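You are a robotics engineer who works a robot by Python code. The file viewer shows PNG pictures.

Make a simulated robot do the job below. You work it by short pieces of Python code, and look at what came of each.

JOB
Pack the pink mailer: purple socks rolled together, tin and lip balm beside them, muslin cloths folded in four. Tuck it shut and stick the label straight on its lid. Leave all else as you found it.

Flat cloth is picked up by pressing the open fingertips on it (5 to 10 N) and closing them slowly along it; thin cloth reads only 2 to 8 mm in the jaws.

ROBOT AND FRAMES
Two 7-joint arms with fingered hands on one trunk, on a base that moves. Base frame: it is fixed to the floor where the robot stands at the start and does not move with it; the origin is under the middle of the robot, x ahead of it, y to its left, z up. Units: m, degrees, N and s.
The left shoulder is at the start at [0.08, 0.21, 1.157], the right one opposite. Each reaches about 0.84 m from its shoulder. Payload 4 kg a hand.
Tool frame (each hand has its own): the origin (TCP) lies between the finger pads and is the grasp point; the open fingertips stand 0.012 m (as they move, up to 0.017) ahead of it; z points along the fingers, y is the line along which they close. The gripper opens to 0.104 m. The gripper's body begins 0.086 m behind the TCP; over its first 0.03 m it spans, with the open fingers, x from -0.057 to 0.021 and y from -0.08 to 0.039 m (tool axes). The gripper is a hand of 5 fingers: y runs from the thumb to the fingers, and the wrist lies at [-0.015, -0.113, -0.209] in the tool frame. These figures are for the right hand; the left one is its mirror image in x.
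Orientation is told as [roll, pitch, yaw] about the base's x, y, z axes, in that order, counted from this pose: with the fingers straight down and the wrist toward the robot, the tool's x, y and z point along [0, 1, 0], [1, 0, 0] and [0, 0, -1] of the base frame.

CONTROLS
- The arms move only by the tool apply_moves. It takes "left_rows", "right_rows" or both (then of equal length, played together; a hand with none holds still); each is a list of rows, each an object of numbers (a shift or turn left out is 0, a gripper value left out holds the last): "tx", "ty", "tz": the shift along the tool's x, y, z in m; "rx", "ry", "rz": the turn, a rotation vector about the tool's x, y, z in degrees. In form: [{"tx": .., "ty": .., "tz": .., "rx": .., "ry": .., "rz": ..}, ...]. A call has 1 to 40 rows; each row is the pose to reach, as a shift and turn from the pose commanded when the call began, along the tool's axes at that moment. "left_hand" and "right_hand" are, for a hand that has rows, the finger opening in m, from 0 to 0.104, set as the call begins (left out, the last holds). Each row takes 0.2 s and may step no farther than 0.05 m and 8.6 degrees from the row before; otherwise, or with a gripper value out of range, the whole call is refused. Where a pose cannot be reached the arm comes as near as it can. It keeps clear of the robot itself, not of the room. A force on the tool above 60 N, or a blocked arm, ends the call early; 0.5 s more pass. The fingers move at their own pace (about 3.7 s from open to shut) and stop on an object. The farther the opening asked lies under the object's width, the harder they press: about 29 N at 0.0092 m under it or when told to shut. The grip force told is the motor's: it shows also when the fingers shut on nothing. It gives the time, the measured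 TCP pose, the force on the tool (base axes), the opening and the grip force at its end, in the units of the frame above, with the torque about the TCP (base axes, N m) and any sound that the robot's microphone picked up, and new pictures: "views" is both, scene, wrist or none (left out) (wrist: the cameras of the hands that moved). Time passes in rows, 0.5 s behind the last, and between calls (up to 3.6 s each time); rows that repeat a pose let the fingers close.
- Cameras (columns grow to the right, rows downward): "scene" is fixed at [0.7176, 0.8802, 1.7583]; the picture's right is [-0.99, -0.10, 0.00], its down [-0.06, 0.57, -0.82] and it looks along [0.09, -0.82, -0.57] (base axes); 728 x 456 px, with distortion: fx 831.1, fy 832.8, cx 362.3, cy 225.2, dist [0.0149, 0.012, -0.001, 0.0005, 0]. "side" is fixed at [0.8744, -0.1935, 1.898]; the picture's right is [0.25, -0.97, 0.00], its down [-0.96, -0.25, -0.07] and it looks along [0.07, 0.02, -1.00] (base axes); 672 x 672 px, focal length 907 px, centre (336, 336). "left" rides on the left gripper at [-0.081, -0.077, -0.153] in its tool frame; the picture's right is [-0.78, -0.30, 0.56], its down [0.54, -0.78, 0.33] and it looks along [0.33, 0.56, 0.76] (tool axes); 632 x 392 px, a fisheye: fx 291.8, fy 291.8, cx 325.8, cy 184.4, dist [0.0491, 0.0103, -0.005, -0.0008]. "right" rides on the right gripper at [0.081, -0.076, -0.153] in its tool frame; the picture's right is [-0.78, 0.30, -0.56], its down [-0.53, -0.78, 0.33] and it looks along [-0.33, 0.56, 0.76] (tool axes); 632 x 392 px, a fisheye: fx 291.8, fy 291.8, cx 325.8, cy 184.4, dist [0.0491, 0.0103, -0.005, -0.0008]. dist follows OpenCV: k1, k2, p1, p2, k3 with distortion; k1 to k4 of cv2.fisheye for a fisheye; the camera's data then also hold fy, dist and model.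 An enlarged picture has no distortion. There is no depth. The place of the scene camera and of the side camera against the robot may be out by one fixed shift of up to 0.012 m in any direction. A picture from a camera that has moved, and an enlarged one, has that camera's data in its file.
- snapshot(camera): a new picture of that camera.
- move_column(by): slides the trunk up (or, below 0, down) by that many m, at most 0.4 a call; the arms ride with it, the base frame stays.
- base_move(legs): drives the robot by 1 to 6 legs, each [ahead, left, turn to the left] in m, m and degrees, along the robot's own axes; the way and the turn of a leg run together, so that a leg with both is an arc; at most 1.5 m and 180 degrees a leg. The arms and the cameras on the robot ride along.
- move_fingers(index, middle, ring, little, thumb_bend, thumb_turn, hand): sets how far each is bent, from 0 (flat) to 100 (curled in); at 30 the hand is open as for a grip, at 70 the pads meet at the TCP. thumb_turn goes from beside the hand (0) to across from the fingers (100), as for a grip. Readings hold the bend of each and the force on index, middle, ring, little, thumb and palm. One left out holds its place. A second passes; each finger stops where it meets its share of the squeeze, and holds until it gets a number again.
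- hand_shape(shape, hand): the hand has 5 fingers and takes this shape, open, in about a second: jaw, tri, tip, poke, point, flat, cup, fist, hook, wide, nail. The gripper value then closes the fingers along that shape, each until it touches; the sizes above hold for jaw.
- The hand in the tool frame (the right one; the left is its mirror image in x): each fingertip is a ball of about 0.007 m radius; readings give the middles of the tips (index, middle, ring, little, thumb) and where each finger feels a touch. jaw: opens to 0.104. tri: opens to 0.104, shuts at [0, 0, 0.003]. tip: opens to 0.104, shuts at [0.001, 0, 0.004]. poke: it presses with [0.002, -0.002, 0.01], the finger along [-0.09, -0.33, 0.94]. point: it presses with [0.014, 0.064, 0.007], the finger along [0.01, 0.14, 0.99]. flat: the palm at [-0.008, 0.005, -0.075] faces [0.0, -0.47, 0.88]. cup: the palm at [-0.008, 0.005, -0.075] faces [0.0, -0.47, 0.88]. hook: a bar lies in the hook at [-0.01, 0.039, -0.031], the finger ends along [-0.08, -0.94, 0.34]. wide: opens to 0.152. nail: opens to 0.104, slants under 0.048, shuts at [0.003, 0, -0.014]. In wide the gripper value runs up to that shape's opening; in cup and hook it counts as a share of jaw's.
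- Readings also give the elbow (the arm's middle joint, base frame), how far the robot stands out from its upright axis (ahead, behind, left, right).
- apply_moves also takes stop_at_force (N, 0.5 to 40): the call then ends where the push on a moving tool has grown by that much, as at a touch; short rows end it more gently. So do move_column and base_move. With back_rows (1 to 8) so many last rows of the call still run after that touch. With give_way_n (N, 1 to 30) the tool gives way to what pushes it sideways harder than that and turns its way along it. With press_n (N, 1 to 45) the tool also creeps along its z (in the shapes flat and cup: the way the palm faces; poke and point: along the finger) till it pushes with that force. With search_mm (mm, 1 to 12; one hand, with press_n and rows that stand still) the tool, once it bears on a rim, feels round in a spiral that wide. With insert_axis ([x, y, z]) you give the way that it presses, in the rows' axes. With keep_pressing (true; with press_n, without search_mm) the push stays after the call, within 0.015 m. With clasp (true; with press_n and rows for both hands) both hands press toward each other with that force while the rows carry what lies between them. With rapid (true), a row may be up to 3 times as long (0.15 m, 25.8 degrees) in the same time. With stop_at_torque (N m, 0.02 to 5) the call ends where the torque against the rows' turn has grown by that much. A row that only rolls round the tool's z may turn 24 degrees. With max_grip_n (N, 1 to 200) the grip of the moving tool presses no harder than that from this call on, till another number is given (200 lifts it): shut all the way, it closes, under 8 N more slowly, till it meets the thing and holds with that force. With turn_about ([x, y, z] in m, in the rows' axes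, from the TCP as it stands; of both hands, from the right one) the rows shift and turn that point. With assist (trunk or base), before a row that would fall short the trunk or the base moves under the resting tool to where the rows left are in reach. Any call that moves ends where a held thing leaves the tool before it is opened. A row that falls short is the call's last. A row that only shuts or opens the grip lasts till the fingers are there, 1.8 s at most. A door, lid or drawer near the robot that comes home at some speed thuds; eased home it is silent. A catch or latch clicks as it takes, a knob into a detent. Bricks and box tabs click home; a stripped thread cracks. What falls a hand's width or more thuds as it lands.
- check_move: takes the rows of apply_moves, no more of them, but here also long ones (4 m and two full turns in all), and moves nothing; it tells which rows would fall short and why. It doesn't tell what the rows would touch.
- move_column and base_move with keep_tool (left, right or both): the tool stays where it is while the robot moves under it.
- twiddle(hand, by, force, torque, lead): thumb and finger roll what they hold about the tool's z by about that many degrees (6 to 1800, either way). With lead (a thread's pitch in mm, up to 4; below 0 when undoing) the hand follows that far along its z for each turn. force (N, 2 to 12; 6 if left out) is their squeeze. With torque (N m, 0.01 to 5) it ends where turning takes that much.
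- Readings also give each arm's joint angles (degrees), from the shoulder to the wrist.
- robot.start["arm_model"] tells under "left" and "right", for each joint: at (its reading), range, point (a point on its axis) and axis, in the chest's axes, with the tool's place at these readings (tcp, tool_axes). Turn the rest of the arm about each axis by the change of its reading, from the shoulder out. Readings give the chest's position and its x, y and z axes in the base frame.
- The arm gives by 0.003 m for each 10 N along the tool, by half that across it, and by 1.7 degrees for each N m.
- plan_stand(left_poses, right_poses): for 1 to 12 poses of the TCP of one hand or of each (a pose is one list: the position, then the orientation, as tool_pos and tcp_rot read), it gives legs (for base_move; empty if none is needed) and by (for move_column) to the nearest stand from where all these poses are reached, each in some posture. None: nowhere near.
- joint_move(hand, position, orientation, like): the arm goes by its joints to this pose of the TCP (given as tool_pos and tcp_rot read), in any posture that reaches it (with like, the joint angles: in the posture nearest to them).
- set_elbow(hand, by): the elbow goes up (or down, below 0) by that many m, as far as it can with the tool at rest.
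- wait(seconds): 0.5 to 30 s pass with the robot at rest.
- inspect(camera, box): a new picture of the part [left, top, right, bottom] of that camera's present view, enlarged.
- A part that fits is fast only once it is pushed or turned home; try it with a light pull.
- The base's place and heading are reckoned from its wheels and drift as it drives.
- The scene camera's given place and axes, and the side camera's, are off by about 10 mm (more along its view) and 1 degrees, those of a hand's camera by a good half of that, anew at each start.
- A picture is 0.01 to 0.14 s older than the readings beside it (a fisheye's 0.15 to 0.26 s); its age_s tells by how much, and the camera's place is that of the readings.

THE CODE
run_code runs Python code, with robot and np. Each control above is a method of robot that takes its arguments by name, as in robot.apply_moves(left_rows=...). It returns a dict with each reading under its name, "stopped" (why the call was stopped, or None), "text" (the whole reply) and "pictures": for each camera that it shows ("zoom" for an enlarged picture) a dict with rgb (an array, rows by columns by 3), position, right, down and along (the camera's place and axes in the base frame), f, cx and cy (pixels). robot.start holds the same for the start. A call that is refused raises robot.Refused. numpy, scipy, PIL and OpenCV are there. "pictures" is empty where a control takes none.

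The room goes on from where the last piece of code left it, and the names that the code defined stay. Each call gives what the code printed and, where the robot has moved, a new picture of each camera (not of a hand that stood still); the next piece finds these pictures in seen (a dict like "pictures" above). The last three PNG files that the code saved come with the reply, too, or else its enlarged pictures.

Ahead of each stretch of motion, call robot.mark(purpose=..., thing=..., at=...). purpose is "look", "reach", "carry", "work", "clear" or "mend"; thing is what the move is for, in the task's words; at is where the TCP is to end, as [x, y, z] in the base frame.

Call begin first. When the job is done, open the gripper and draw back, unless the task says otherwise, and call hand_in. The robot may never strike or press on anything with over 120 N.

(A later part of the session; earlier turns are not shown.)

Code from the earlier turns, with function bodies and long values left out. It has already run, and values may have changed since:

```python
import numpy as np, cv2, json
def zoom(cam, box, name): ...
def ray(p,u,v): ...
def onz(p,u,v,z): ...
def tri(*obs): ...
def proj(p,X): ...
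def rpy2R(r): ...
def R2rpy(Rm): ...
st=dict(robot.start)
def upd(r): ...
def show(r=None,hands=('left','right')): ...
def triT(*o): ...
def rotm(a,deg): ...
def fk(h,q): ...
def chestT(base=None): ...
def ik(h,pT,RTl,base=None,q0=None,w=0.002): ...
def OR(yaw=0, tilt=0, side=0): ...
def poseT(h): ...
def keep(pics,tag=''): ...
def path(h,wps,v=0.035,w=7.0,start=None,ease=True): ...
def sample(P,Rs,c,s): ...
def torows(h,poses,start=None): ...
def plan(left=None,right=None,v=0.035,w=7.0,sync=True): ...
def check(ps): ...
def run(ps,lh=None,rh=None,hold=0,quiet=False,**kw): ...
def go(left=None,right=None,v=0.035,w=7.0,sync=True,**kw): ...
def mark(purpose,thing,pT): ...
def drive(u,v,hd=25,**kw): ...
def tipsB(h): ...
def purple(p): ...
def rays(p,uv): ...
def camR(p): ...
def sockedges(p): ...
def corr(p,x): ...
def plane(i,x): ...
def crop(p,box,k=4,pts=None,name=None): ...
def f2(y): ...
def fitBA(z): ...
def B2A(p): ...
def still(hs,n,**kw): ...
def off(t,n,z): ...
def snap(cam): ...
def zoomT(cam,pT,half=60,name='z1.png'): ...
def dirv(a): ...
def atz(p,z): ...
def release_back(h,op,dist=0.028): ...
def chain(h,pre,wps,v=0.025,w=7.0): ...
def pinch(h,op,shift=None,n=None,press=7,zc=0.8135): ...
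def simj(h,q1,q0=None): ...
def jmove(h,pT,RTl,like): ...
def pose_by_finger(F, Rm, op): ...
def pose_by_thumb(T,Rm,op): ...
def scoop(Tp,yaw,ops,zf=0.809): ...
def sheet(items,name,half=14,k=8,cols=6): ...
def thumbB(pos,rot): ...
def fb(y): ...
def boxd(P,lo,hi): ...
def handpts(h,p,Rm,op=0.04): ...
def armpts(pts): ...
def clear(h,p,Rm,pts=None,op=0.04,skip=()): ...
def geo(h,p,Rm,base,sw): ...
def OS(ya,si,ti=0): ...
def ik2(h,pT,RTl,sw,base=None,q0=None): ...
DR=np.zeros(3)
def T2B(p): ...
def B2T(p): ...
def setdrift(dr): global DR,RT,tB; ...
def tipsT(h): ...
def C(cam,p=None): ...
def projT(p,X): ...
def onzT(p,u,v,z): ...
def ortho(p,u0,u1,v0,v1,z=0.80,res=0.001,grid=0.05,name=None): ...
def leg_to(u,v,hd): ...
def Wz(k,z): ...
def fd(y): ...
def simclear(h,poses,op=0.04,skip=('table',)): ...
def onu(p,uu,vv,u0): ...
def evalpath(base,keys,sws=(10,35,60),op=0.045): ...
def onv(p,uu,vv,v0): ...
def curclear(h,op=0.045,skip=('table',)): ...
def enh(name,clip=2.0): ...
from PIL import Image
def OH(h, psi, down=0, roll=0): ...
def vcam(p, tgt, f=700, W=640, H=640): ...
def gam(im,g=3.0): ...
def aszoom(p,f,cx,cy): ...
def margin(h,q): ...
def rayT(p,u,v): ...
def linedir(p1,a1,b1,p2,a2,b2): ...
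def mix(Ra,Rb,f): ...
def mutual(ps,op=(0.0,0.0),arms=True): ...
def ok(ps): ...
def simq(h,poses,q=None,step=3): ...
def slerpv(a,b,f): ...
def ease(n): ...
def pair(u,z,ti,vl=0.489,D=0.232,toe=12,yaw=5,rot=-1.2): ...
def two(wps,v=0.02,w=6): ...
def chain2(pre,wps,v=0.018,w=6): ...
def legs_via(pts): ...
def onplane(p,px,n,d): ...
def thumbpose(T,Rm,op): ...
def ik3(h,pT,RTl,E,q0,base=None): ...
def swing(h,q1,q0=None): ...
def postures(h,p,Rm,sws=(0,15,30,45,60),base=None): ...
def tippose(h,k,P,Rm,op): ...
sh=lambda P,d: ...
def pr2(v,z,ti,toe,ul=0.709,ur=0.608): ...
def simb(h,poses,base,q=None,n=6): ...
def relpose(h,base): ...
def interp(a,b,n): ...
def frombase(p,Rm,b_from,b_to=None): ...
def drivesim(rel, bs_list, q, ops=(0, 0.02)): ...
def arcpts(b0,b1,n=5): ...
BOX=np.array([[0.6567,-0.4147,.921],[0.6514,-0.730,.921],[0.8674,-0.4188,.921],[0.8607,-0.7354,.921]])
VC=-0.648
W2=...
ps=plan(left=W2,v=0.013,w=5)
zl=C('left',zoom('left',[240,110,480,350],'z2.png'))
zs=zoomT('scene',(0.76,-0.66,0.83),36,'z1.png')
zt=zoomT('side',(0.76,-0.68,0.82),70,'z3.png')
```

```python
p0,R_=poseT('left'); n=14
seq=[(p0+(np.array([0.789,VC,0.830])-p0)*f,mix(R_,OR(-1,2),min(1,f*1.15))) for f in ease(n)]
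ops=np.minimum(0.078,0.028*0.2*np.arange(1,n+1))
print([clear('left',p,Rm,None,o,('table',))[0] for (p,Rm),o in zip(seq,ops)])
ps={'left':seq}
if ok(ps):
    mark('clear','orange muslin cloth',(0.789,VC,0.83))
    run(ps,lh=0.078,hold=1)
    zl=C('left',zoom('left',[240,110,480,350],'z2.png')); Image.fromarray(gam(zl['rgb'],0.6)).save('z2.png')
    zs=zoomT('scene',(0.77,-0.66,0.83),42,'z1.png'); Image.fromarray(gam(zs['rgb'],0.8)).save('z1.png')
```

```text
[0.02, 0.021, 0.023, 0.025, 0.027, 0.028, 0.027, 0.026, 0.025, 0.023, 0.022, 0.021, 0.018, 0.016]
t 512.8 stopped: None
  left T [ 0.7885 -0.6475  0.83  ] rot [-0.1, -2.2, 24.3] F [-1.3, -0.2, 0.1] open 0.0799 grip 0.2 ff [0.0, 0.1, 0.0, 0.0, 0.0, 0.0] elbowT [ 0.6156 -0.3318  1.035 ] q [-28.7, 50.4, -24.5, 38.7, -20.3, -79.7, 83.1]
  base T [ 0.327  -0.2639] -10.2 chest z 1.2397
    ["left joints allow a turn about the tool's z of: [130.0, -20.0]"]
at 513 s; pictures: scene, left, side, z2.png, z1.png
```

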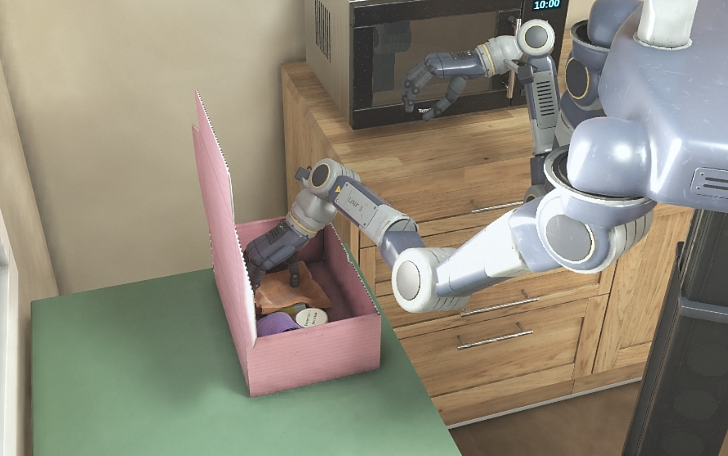

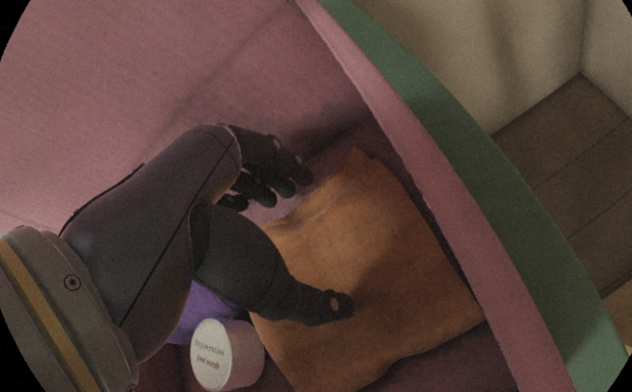

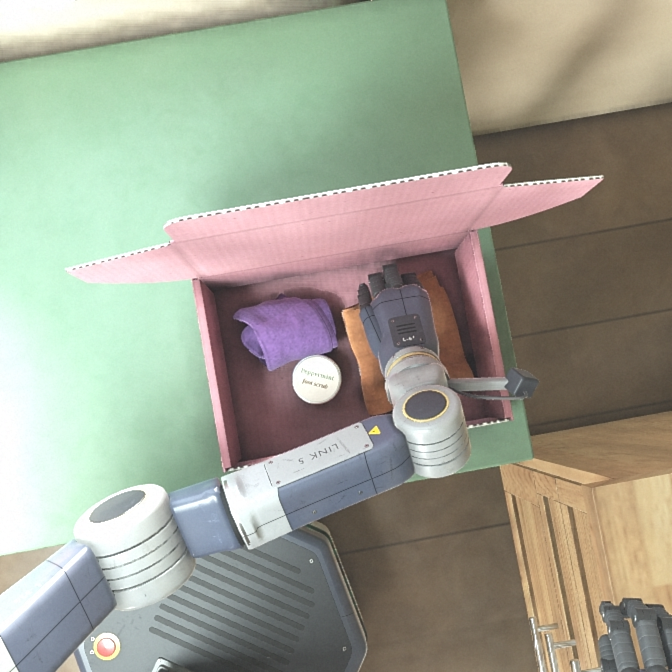

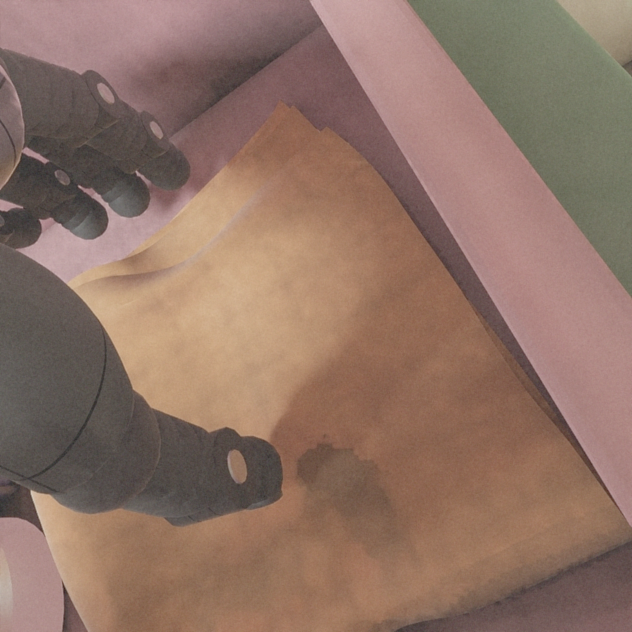

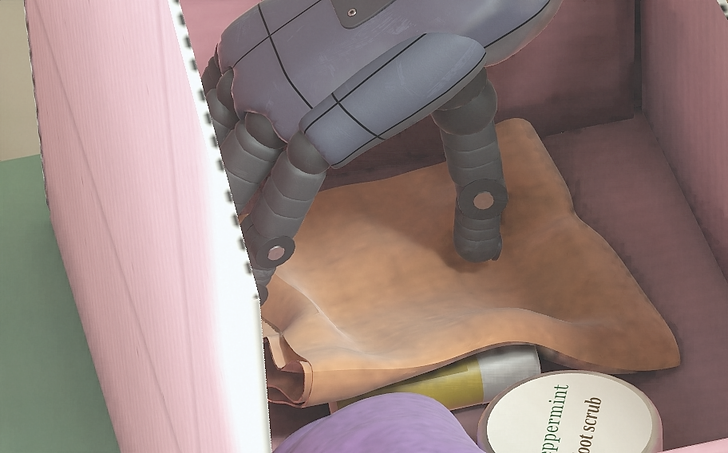

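```python
c,A=chestT(); B0=(c[0],c[1],-35.2,c[2])
def relT(x,y,dz,yaw,tilt,b=None):
    c,A=chestT(b); hd=np.degrees(np.arctan2(A[1,0],A[0,0])); return c+rotm([0,0,1],hd)@np.array([x,y,dz]),OR(hd+yaw,tilt)
LR=relT(0.42,0.13,-0.15,-25,28)
ps=plan(left=[((0.783,VC,0.87),OR(-2,3)),((0.755,-0.63,0.97),OR(-12,10)),((0.73,-0.53,1.05),OR(-38,20)),LR],v=0.03,w=6)
print(len(ps['left']),simq('left',ps['left']),simclear('left',ps['left'],0.078),LR[0])
B1=(0.43,0.10,0,1.33)
qL=simq('left',ps['left'])[-1]; B0h=B0[:3]+(1.33,)
drivesim({'left':frombase(*LR,B0,B1),'right':frombase(*poseT('right'),B0,B1)},arcpts(B0h,B1,6),{'left':qL,'right':st['right_joint angles']},(0.07,0.022))
if ok(ps) and simclear('left',ps['left'],0.078)[0]>0.008:
    mark('clear','orange muslin cloth',LR[0]); run(ps,lh=0.06)
    zt=zoomT('side',(0.76,-0.60,0.82),150,'z3.png')
```

```text
15 [[-29, 51, -25, 40, -20, -82, 82], [-26, 48, -28, 62, -22, -93, 71], [-19, 40, -32, 89, -24, -98, 55], [-8, 30, -35, 115, -19, -95, 34], [11, 17, -27, 135, 6, -88, 6], [23, 15, -19, 139, 29, -90, -9]] (0.019, 'lid', 5) [ 0.7444 -0.4023  1.0897]
[  0.33  -0.27 -35.2    1.33] [([0.74, -0.4, 1.18], (0.064, 'tuck', 3)), ([0.46, -0.75, 1.17], (0.171, 'micro', 6))]
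[  0.36  -0.21 -29.33   1.33] [([0.79, -0.3, 1.18], (0.072, 'wingL', 2)), ([0.55, -0.67, 1.17], (0.243, 'micro', 6))]
[  0.39  -0.15 -23.47   1.33] [([0.82, -0.2, 1.18], (0.109, 'wingL', 0)), ([0.62, -0.59, 1.17], (0.218, 'tuck', 0))]
[  0.41  -0.09 -17.6    1.33] [([0.85, -0.09, 1.18], (0.175, 'table', 43)), ([0.68, -0.51, 1.17], (0.152, 'tuck', 1))]
[  0.42  -0.03 -11.73   1.33] [([0.86, 0.01, 1.18], (0.175, 'table', 43)), ([0.74, -0.41, 1.17], (0.095, 'tuck', 2))]
[ 0.43  0.04 -5.87  1.33] [([0.86, 0.12, 1.18], (0.176, 'table', 43)), ([0.78, -0.31, 1.17], (0.072, 'wingL', 1))]
[0.43 0.1  0.   1.33] [([0.85, 0.23, 1.18], (0.178, 'table', 43)), ([0.82, -0.21, 1.17], (0.097, 'wingL', 3))]
t 517.0 stopped: None
  left T [ 0.7444 -0.4021  1.089 ] rot [0.2, -28.0, -35.3] F [-2.1, 0.7, 0.8] open 0.0603 grip 0.0 ff [0.1, 0.0, 0.0, 0.1, 0.0, 0.0] elbowT [ 0.5702 -0.1392  0.945 ] q [25.8, 14.6, -21.5, 139.6, 29.3, -89.1, -8.9]
  base T [ 0.327  -0.2639] -10.2 chest z 1.24
    ["left joints allow a turn about the tool's z of: [240.0, -60.0]"]
at 517 s; pictures: scene, left, side, z3.png
```

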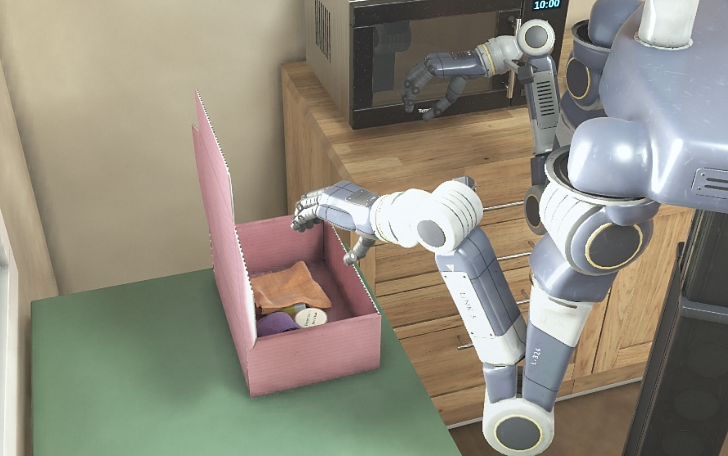

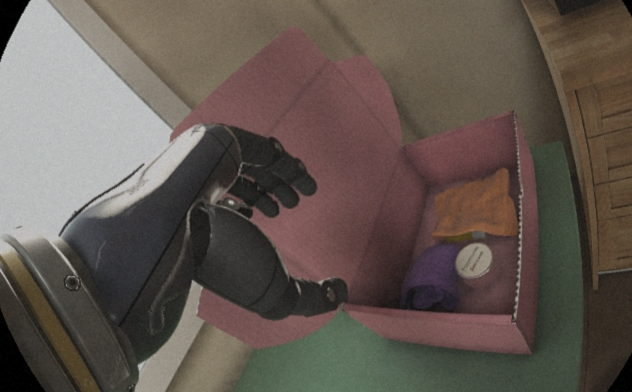

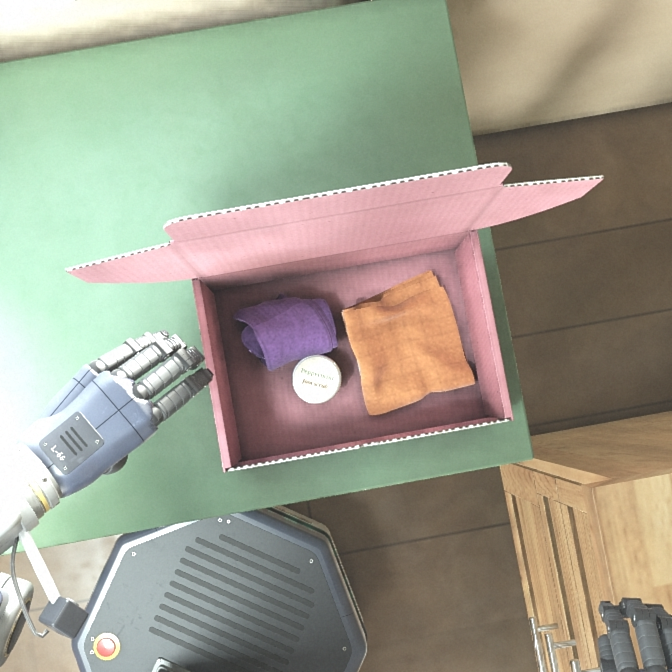

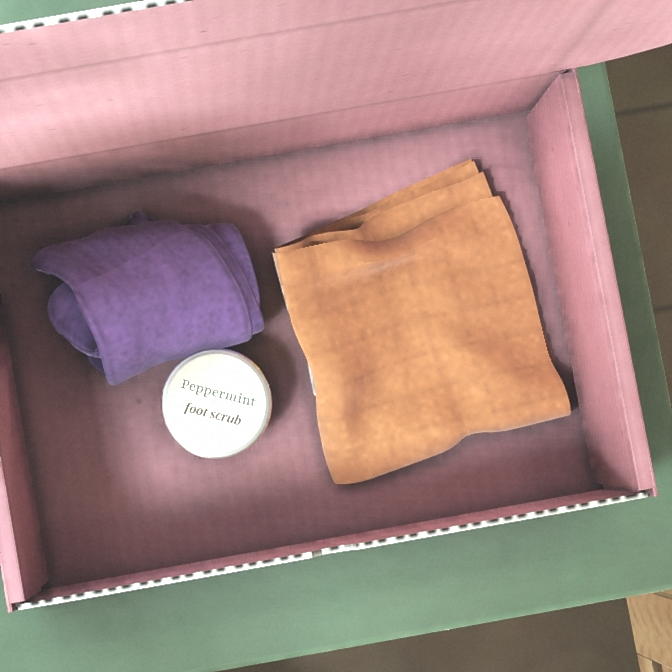

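```python
mark('reach','beige muslin cloth',(1.03,-0.10,0.83))
r=upd(robot.move_column(by=0.09))
r=upd(robot.base_move(legs=legs_via([(B1[0],B1[1],25+B1[2])]))); show(r)
zr=zoomT('right',(1.035,-0.09,0.81),75,'z1.png'); zl=zoomT('left',(1.035,-0.09,0.81),60,'z2.png')
Image.fromarray(gam(zr['rgb'],2)).save('z1.png')
```

```text
t 521.6 stopped: None
  left T [0.8522 0.2298 1.1787] rot [0.1, -28.0, -0.4] F [-1.7, -0.7, -0.3] open 0.0603 grip 0.1 ff [0.0, 0.0, 0.0, 0.1, 0.0, 0.0] elbowT [0.5597 0.3464 1.035 ] q [26.6, 14.8, -22.4, 139.7, 29.4, -89.1, -8.6]
  right T [ 0.8188 -0.2107  1.1737] rot [-0.1, -32.1, 48.0] F [0.6, 1.1, 2.3] open 0.0223 grip 0.1 ff [0.0, 0.1, 0.0, 0.0, 0.0, 0.0] elbowT [ 0.549  -0.1657  1.038 ] q [54.5, 17.8, 2.9, 125.7, 69.5, -102.0, -37.1]
  base T [0.4317 0.1061] 24.6 chest z 1.3296
at 522 s; pictures: scene, right, left, side, z2.png, z1.png
```

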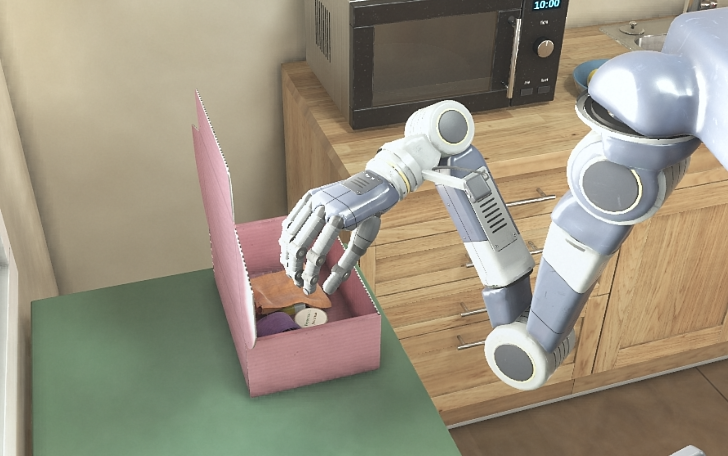

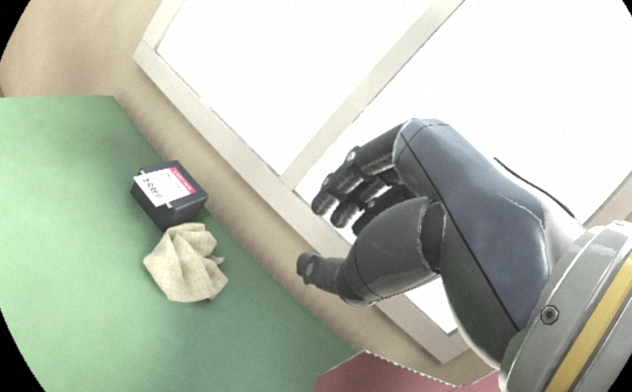

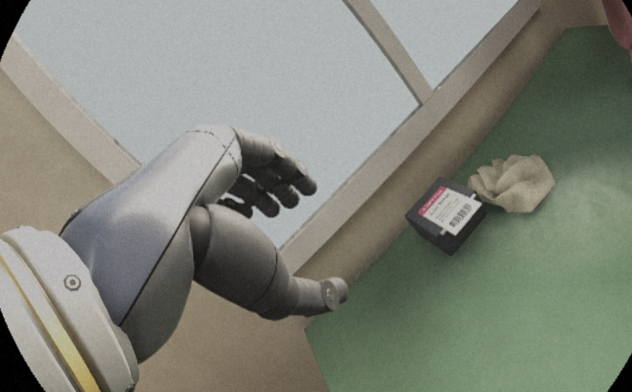

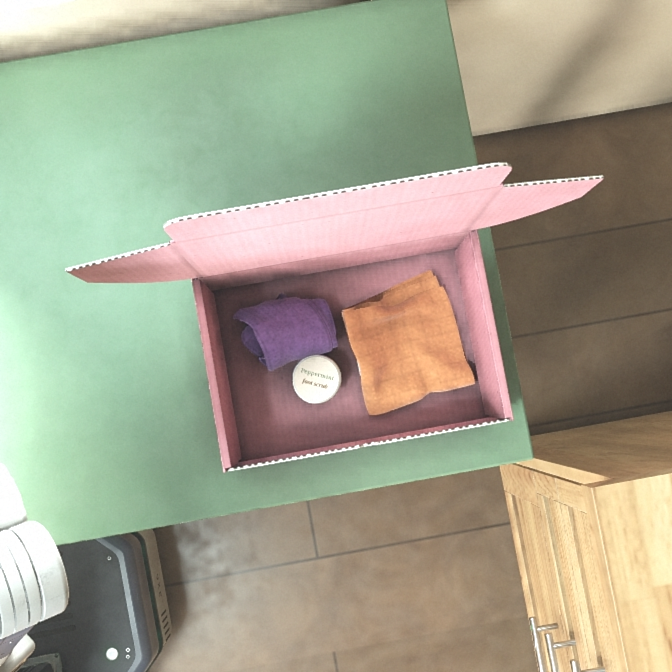

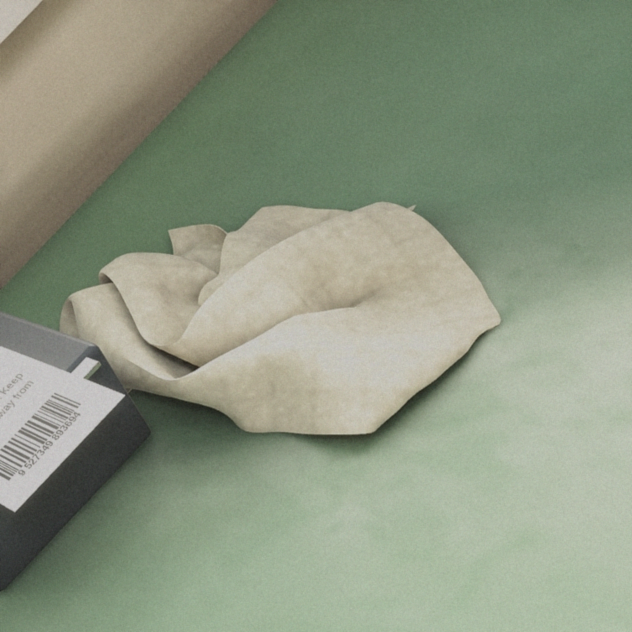

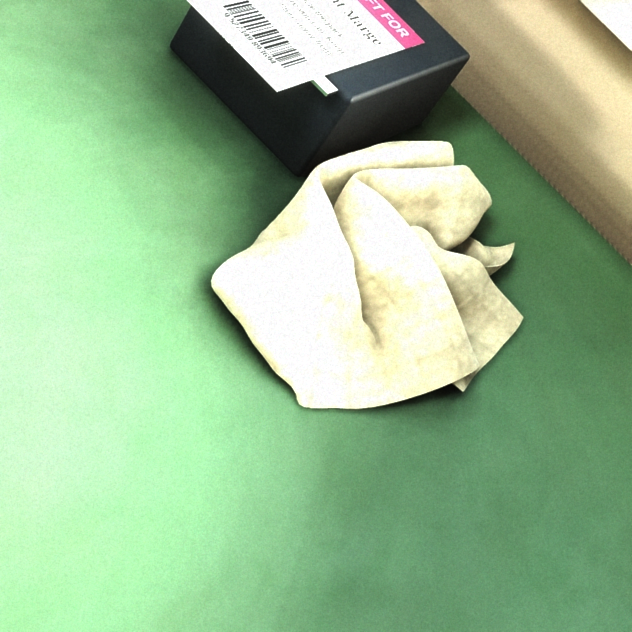

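```python
labL=zoomT('left',(1.07,0.06,0.87),42,'l1.png'); labR=zoomT('right',(1.07,0.06,0.87),42,'l2.png')
Image.fromarray(np.hstack([labL['rgb'],gam(labR['rgb'],2)])).save('a.png'); LABS=dict(L=labL,R=labR,base=list(st['robot x, y, heading']),DR=DR.copy())
zr=C('right',zoom('right',[165,225,245,305],'z1.png')); Image.fromarray(gam(zr['rgb'],2.5)).save('z1.png')
zl=C('left',zoom('left',[475,135,555,215],'z2.png')); enh('z2.png')
Image.open('a.png').save('a.png')
```

```text
at 522 s; pictures: z1.png, z2.png, a.png
```

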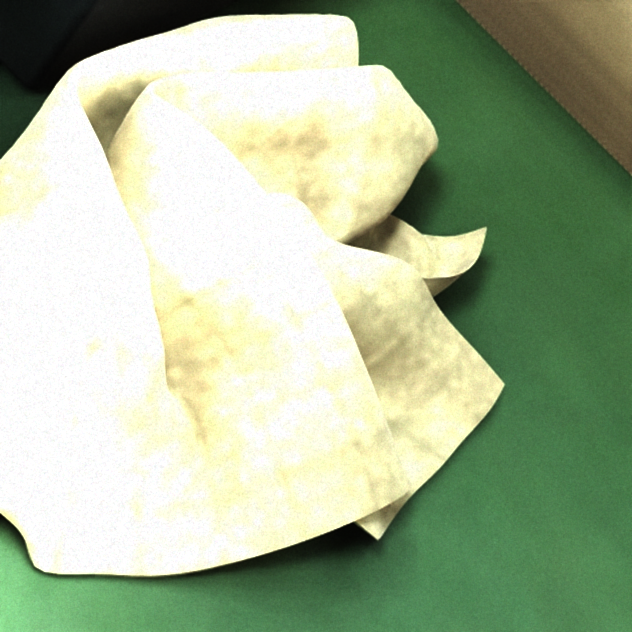

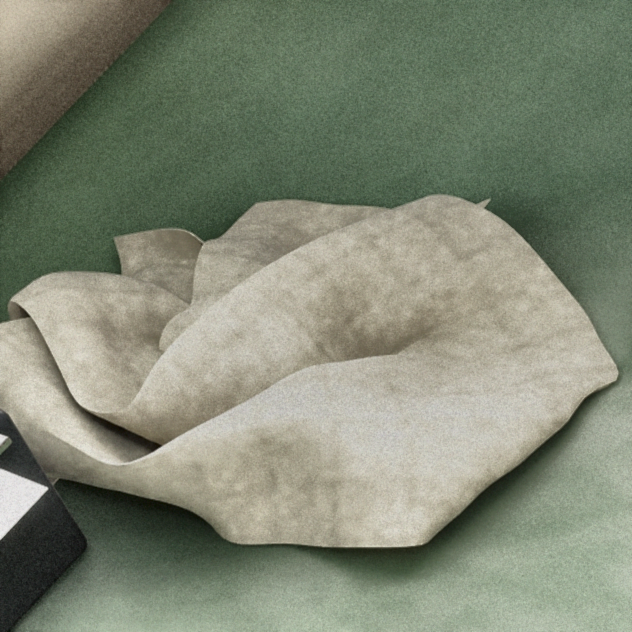

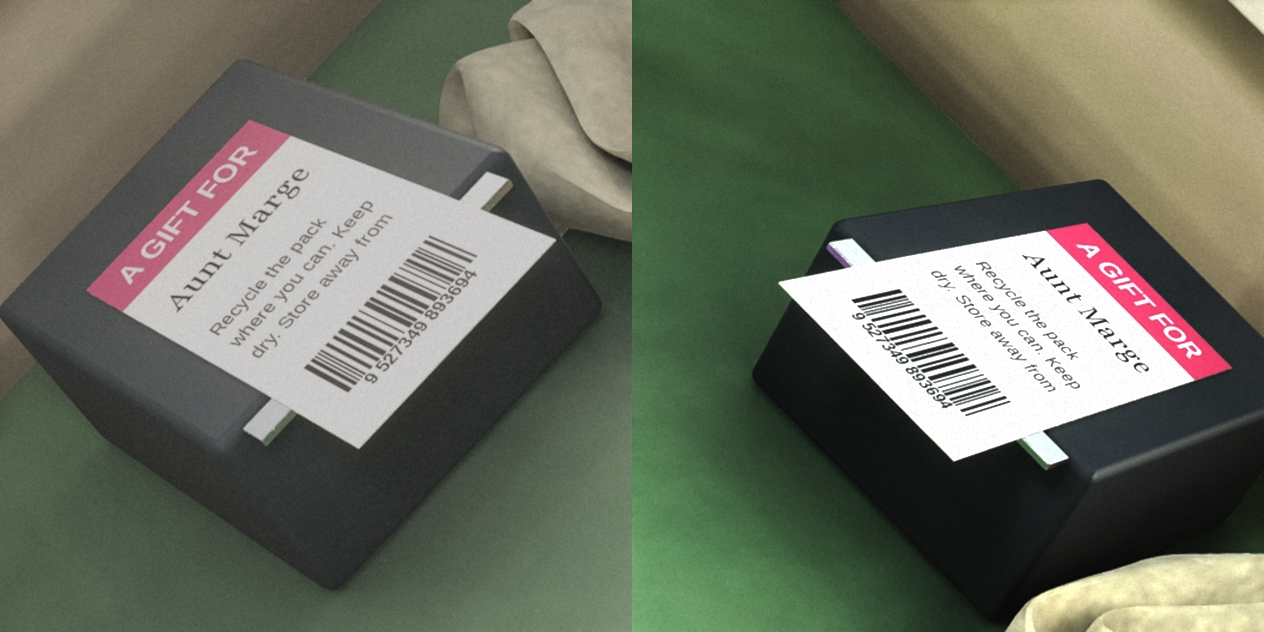

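```python
LC={}
for nm,a,b in [('NL',(360,448),(146,283)),('NR',(556,239),(321,461)),('FR',(250,120),(599,367)),('FL',(87,291),(456,222)),('barL',(243,429),(196,242)),('barR',(513,181),(418,466)),('baseNL',(335,588),(122,376)),('baseNR',(601,310),(360,618))]:
    X,e=triT((labL,*a),(labR,*b)); LC[nm]=X; print(nm,X.round(4),e)
print(np.linalg.norm(LC['NL']-LC['NR']),np.linalg.norm(LC['NL']-LC['FL']),np.linalg.norm(LC['NR']-LC['FR']))
for nm,a,b in [('A',(114,236),(487,227)),('B',(258,203),(505,384)),('C',(490,199),(379,541)),('D',(617,375),(40,570)),('ridge1',(120,415),(152,82)),('ridge2',(128,465),(78,68)),('dimple',(395,352),(168,378)),('E',(205,243),(428,280))]:
    X,e=triT((zl,*a),(zr,*b)); print(nm,X.round(4),e)
im=ortho(zr,0.92,1.16,-0.22,0.02,0.815,0.0004); Image.fromarray(gam(im,2.5)).save('a.png')
```

```text
NL [1.0196 0.0892 0.8733] [0.0009, 0.0009]
NR [1.0178 0.0126 0.8733] [0.0007, 0.0007]
FR [1.1332 0.0097 0.874 ] [0.0012, 0.0012]
FL [1.1356 0.0862 0.8738] [0.0017, 0.0017]
barL [1.0478 0.1014 0.8739] [0.0018, 0.0018]
barR [ 1.0422 -0.0004  0.8725] [0.0013, 0.0013]
baseNL [1.0546 0.1081 0.7995] [0.0011, 0.0011]
baseNR [ 1.0518 -0.008   0.7989] [0.0015, 0.0015]
0.07660914728504328 0.11601789358737366 0.11538576763412636
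A [ 1.1211 -0.13    0.8154] [0.001, 0.001]
B [ 1.0966 -0.1708  0.7979] [0.0012, 0.0012]
C [ 1.0191 -0.1788  0.8073] [0.0007, 0.0007]
D [ 0.9566 -0.1248  0.7986] [0.0003, 0.0003]
ridge1 [ 1.0453 -0.0397  0.8394] [0.0019, 0.0019]
ridge2 [ 1.0335 -0.0246  0.836 ] [0.0024, 0.0024]
dimple [ 1.0057 -0.1072  0.8117] [0.0012, 0.0012]
E [ 1.0844 -0.132   0.8188] [0.0014, 0.0014]
at 522 s; pictures: a.png
```

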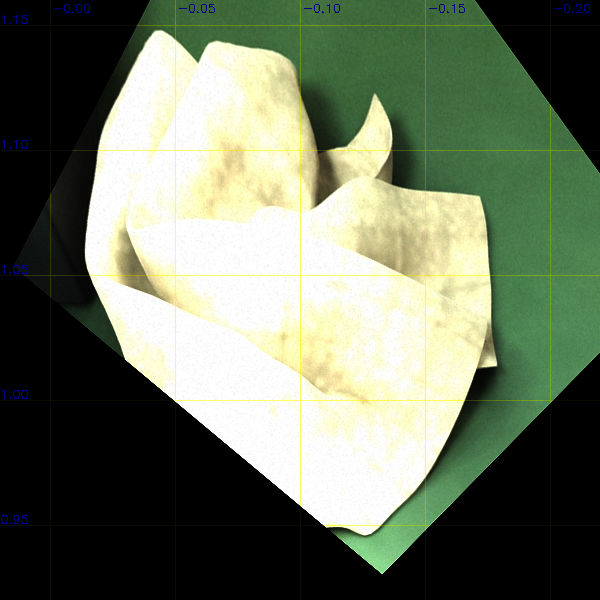

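```python
G=np.array([1.042,-0.14,0.824]); RG=OR(-15,2.5)
ps=plan(right=[((0.93,-0.18,1.03),OR(5,20)),((1.025,-0.145,0.90),OR(-12,6)),(atz(G,0.86),RG),(G,RG)],v=0.03,w=6)
print(len(ps['right']),simq('right',ps['right']),simclear('right',ps['right'],0.07))
if ok(ps):
    mark('reach','beige muslin cloth',G); run(ps,rh=0.07,max_grip_n=14)
    z=zoomT('right',G,100,'z1.png'); Image.fromarray(gam(z['rgb'],1.5)).save('z1.png'); z=zoomT('left',G,55,'z2.png')
```

```text
16 [[53, 16, 1, 125, 66, -99, -38], [44, 8, -7, 121, 45, -82, -37], [35, 7, -13, 111, 26, -66, -25], [26, 13, -18, 95, 8, -58, -4], [16, 23, -19, 73, -4, -54, 17], [13, 27, -19, 55, -7, -44, 25], [13, 27, -19, 55, -7, -44, 25]] (0.079, 'wingL', 12)
t 525.2 stopped: None
  right T [ 1.0423 -0.1404  0.8233] rot [-0.1, -2.5, 10.1] F [-0.2, -0.7, -0.4] open 0.0727 grip 0.0 ff [0.0, 0.1, 0.1, 0.0, 0.0, 0.0] elbowT [ 0.6185 -0.1376  1.053 ] q [11.8, 26.5, -17.5, 56.2, -8.0, -44.5, 24.9]
  base T [0.4317 0.1061] 24.6 chest z 1.3296
    ["right joints allow a turn about the tool's z of: [70.0, -80.0]"]
at 525 s; pictures: scene, right, side, z1.png, z2.png
```

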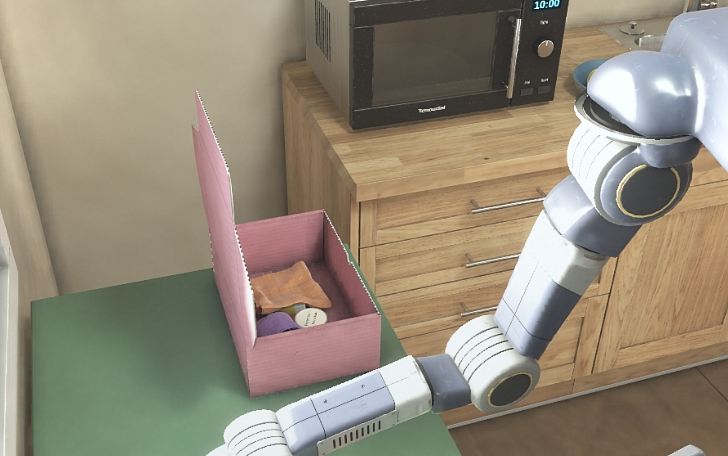

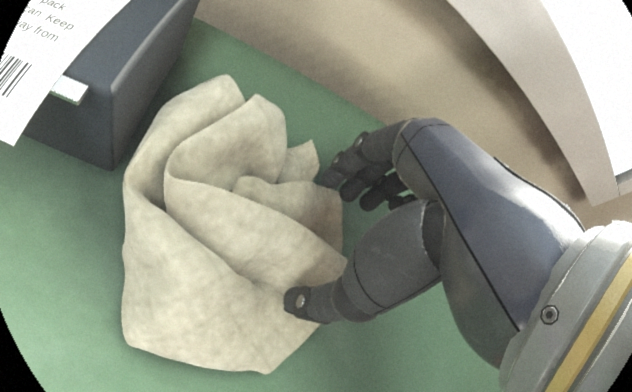

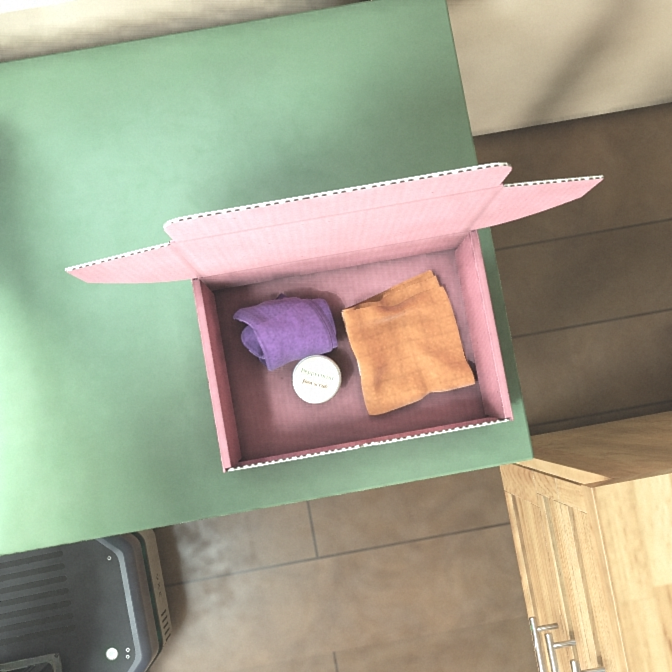

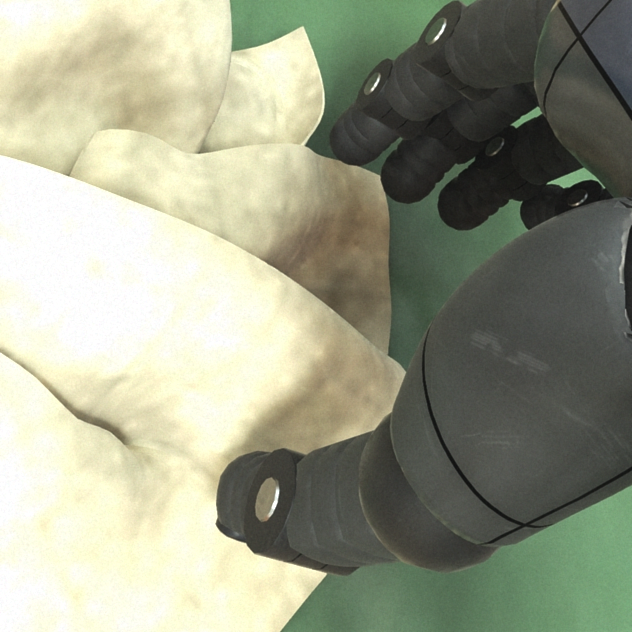

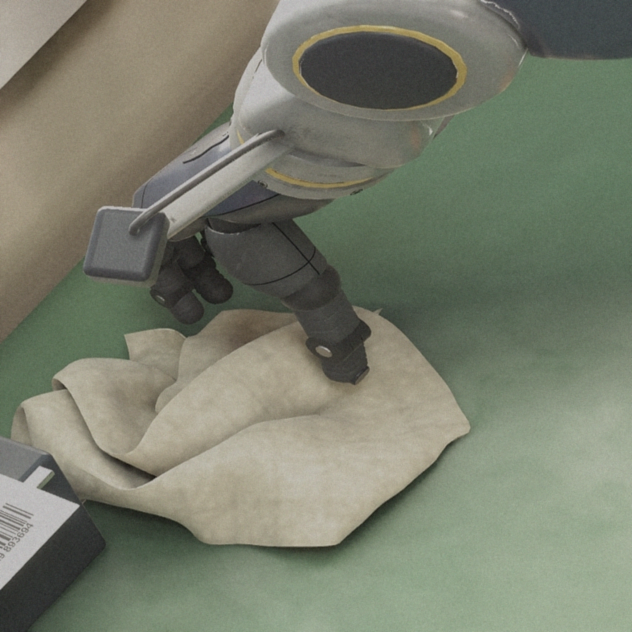

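```python
mark('reach','beige muslin cloth',atz(G,0.812))
r=pinch('right',0.072,press=6)
z=zoomT('right',G,100,'z1.png'); Image.fromarray(gam(z['rgb'],1.5)).save('z1.png'); z=zoomT('left',G,55,'z2.png')
```

```text
t 530.9 stopped: None
  right T [ 1.0438 -0.1413  0.8101] rot [-0.1, -3.0, 10.2] F [-0.7, 0.8, 6.0] open 0.0071 grip 13.7 ff [0.1, 0.0, 0.0, 0.0, 0.0, 0.0] elbowT [ 0.6212 -0.1366  1.053 ] q [11.4, 26.8, -17.4, 52.9, -8.9, -41.1, 26.0]
  base T [0.4317 0.1061] 24.6 chest z 1.3296
   off target right 0.0031 0.6
    ["right joints allow a turn about the tool's z of: [70.0, -80.0]"]
at 531 s; pictures: scene, right, side, z1.png, z2.png
```

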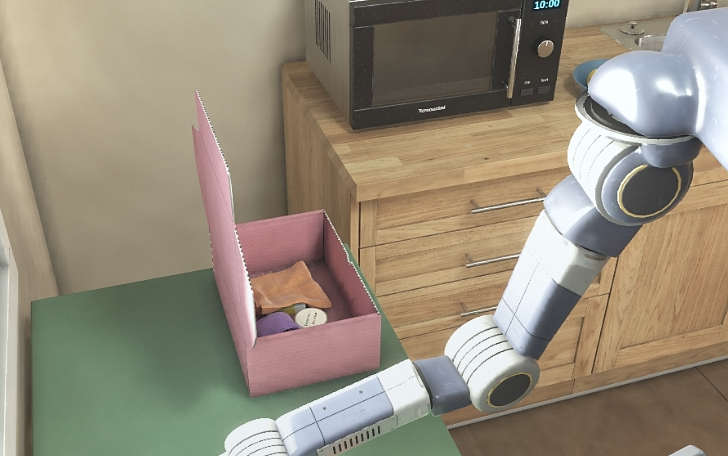

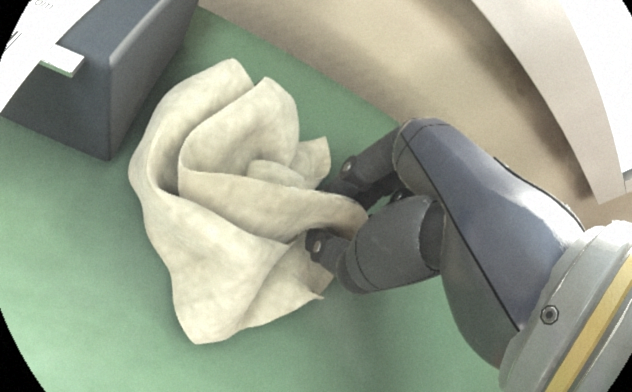

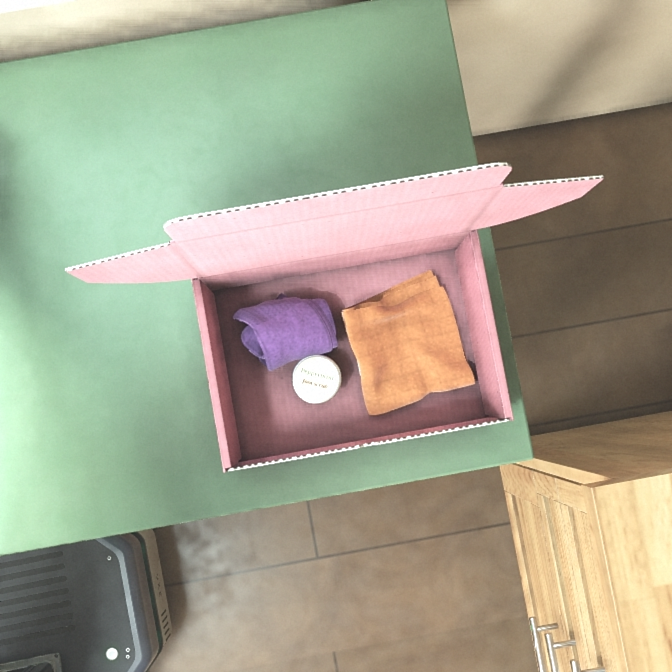

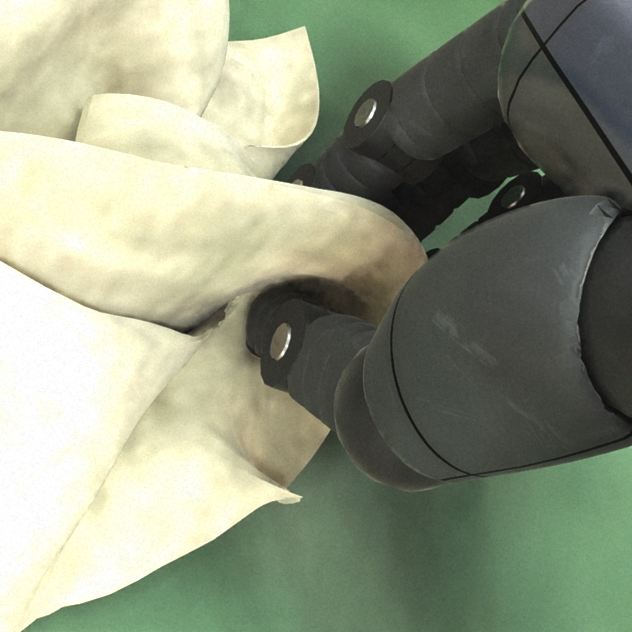

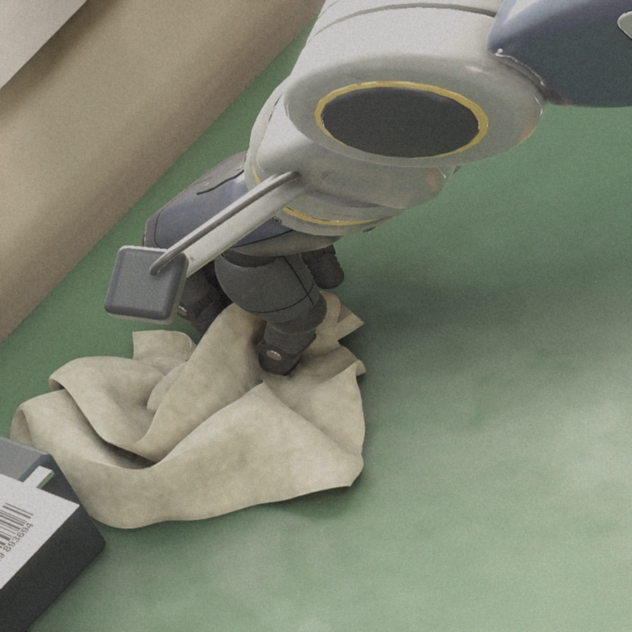

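```python
HP=np.array([0.91,-0.03,1.15])
ps=plan(right=[((1.042,-0.142,0.85),OR(-15,4)),((1.0,-0.135,0.99),OR(-5,10)),((0.94,-0.08,1.10),OR(10,18)),(HP,OR(20,20))],v=0.025,w=6)
print(len(ps['right']),simq('right',ps['right']),min(mutual(ps,(0.06,0.0))))
if ok(ps):
    mark('carry','beige muslin cloth',HP); run(ps,hold=2)
    pl=snap('left'); pr=snap('right')
    z=zoomT('left',HP-[0,0,0.15],120,'z2.png'); z=zoomT('right',HP-[0,0,0.12],100,'z1.png'); Image.fromarray(gam(z['rgb'],1.5)).save('z1.png')
```

```text
17 [[12, 27, -17, 55, -8, -43, 25], [15, 22, -18, 74, -4, -53, 16], [18, 20, -18, 90, 1, -63, 7], [20, 18, -18, 104, 7, -71, 0], [20, 18, -19, 116, 13, -79, -5], [18, 22, -20, 124, 19, -88, -4], [17, 24, -20, 125, 21, -89, -4]] (0.17, 14, 14)
t 535.1 stopped: None
  right T [ 0.9108 -0.0309  1.1473] rot [0.4, -19.6, 45.0] F [1.0, 0.0, 1.4] open 0.0053 grip 14.4 ff [0.0, 0.0, 0.0, 0.1, 0.0, 0.0] elbowT [ 0.6016 -0.1407  1.046 ] q [15.7, 23.2, -18.3, 124.8, 20.3, -89.9, -4.4]
  base T [0.4317 0.1061] 24.6 chest z 1.3296
    ["right joints allow a turn about the tool's z of: [230.0, -220.0]"]
at 537 s; pictures: scene, right, side, z2.png, z1.png
```

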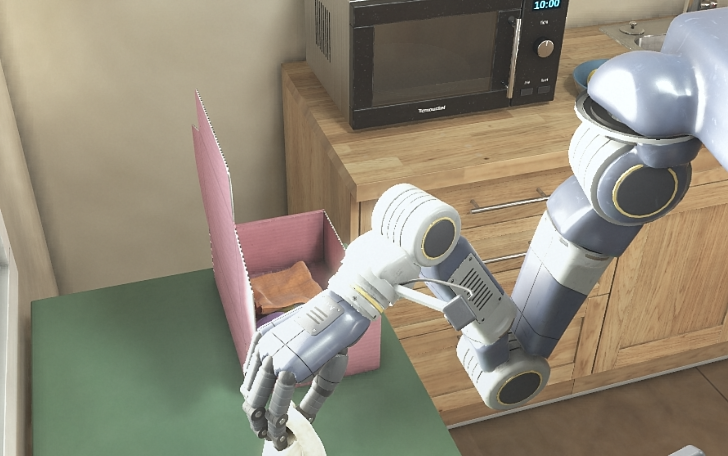

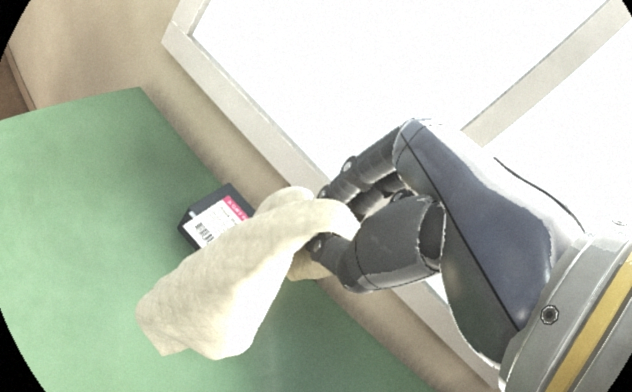

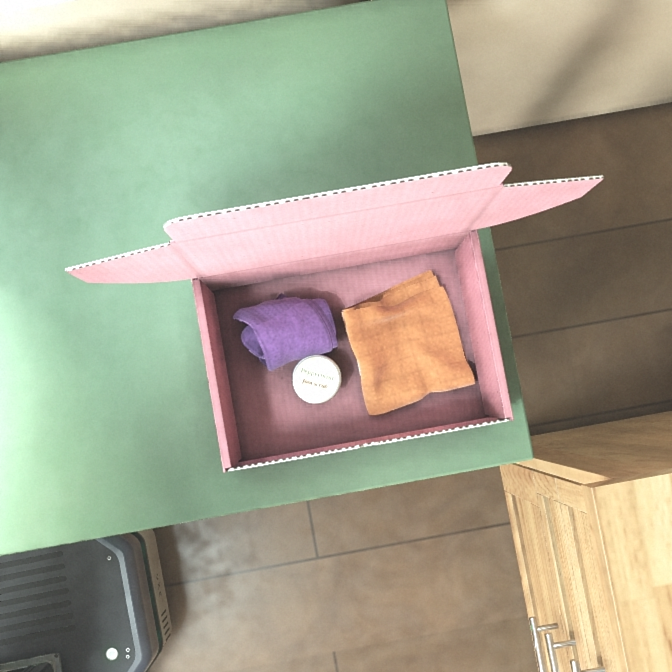

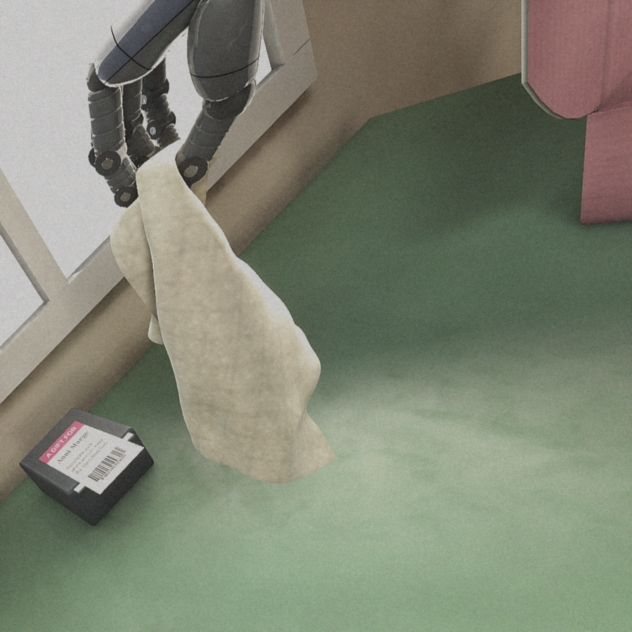

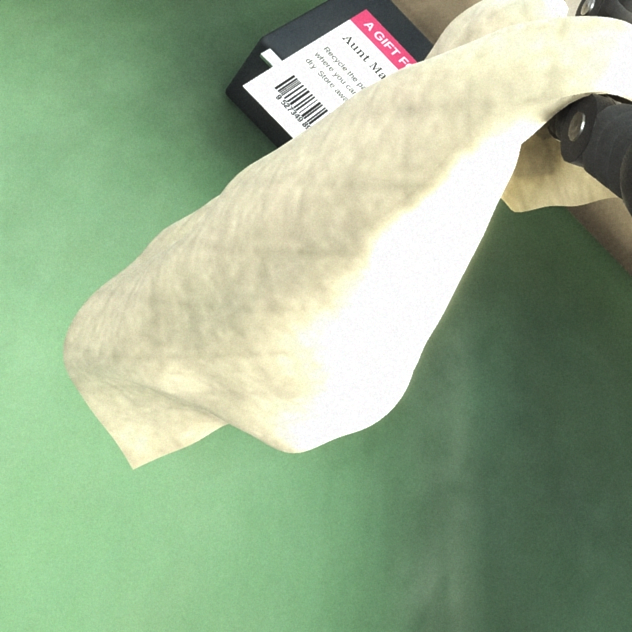

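```python
zl=zoomT('left',HP-[0,0,0.15],120,'z2.png'); zr=zoomT('right',HP-[0,0,0.12],100,'z1.png')
X,e=triT((zl,335,459),(zr,134,469)); print(X,e)
zl2=zoomT('left',X+[0,0,0.04],45,'z2.png'); zr2=zoomT('right',X+[0,0,0.04],50,'z1.png'); Image.fromarray(gam(zr2['rgb'],1.6)).save('z1.png'); enh('z2.png')
v=vcam(zl,HP-[0,0,0.15],f=650); Image.fromarray(v['rgb']).save('a.png'); print(B2T(zl['position']),B2T(zr['position']))
```

```text
[ 0.856 -0.025  0.897] [0.0007, 0.0007]
[0.6877 0.2134 1.2743] [ 0.7683 -0.0014  1.2652]
at 537 s; pictures: z1.png, z2.png, a.png
```

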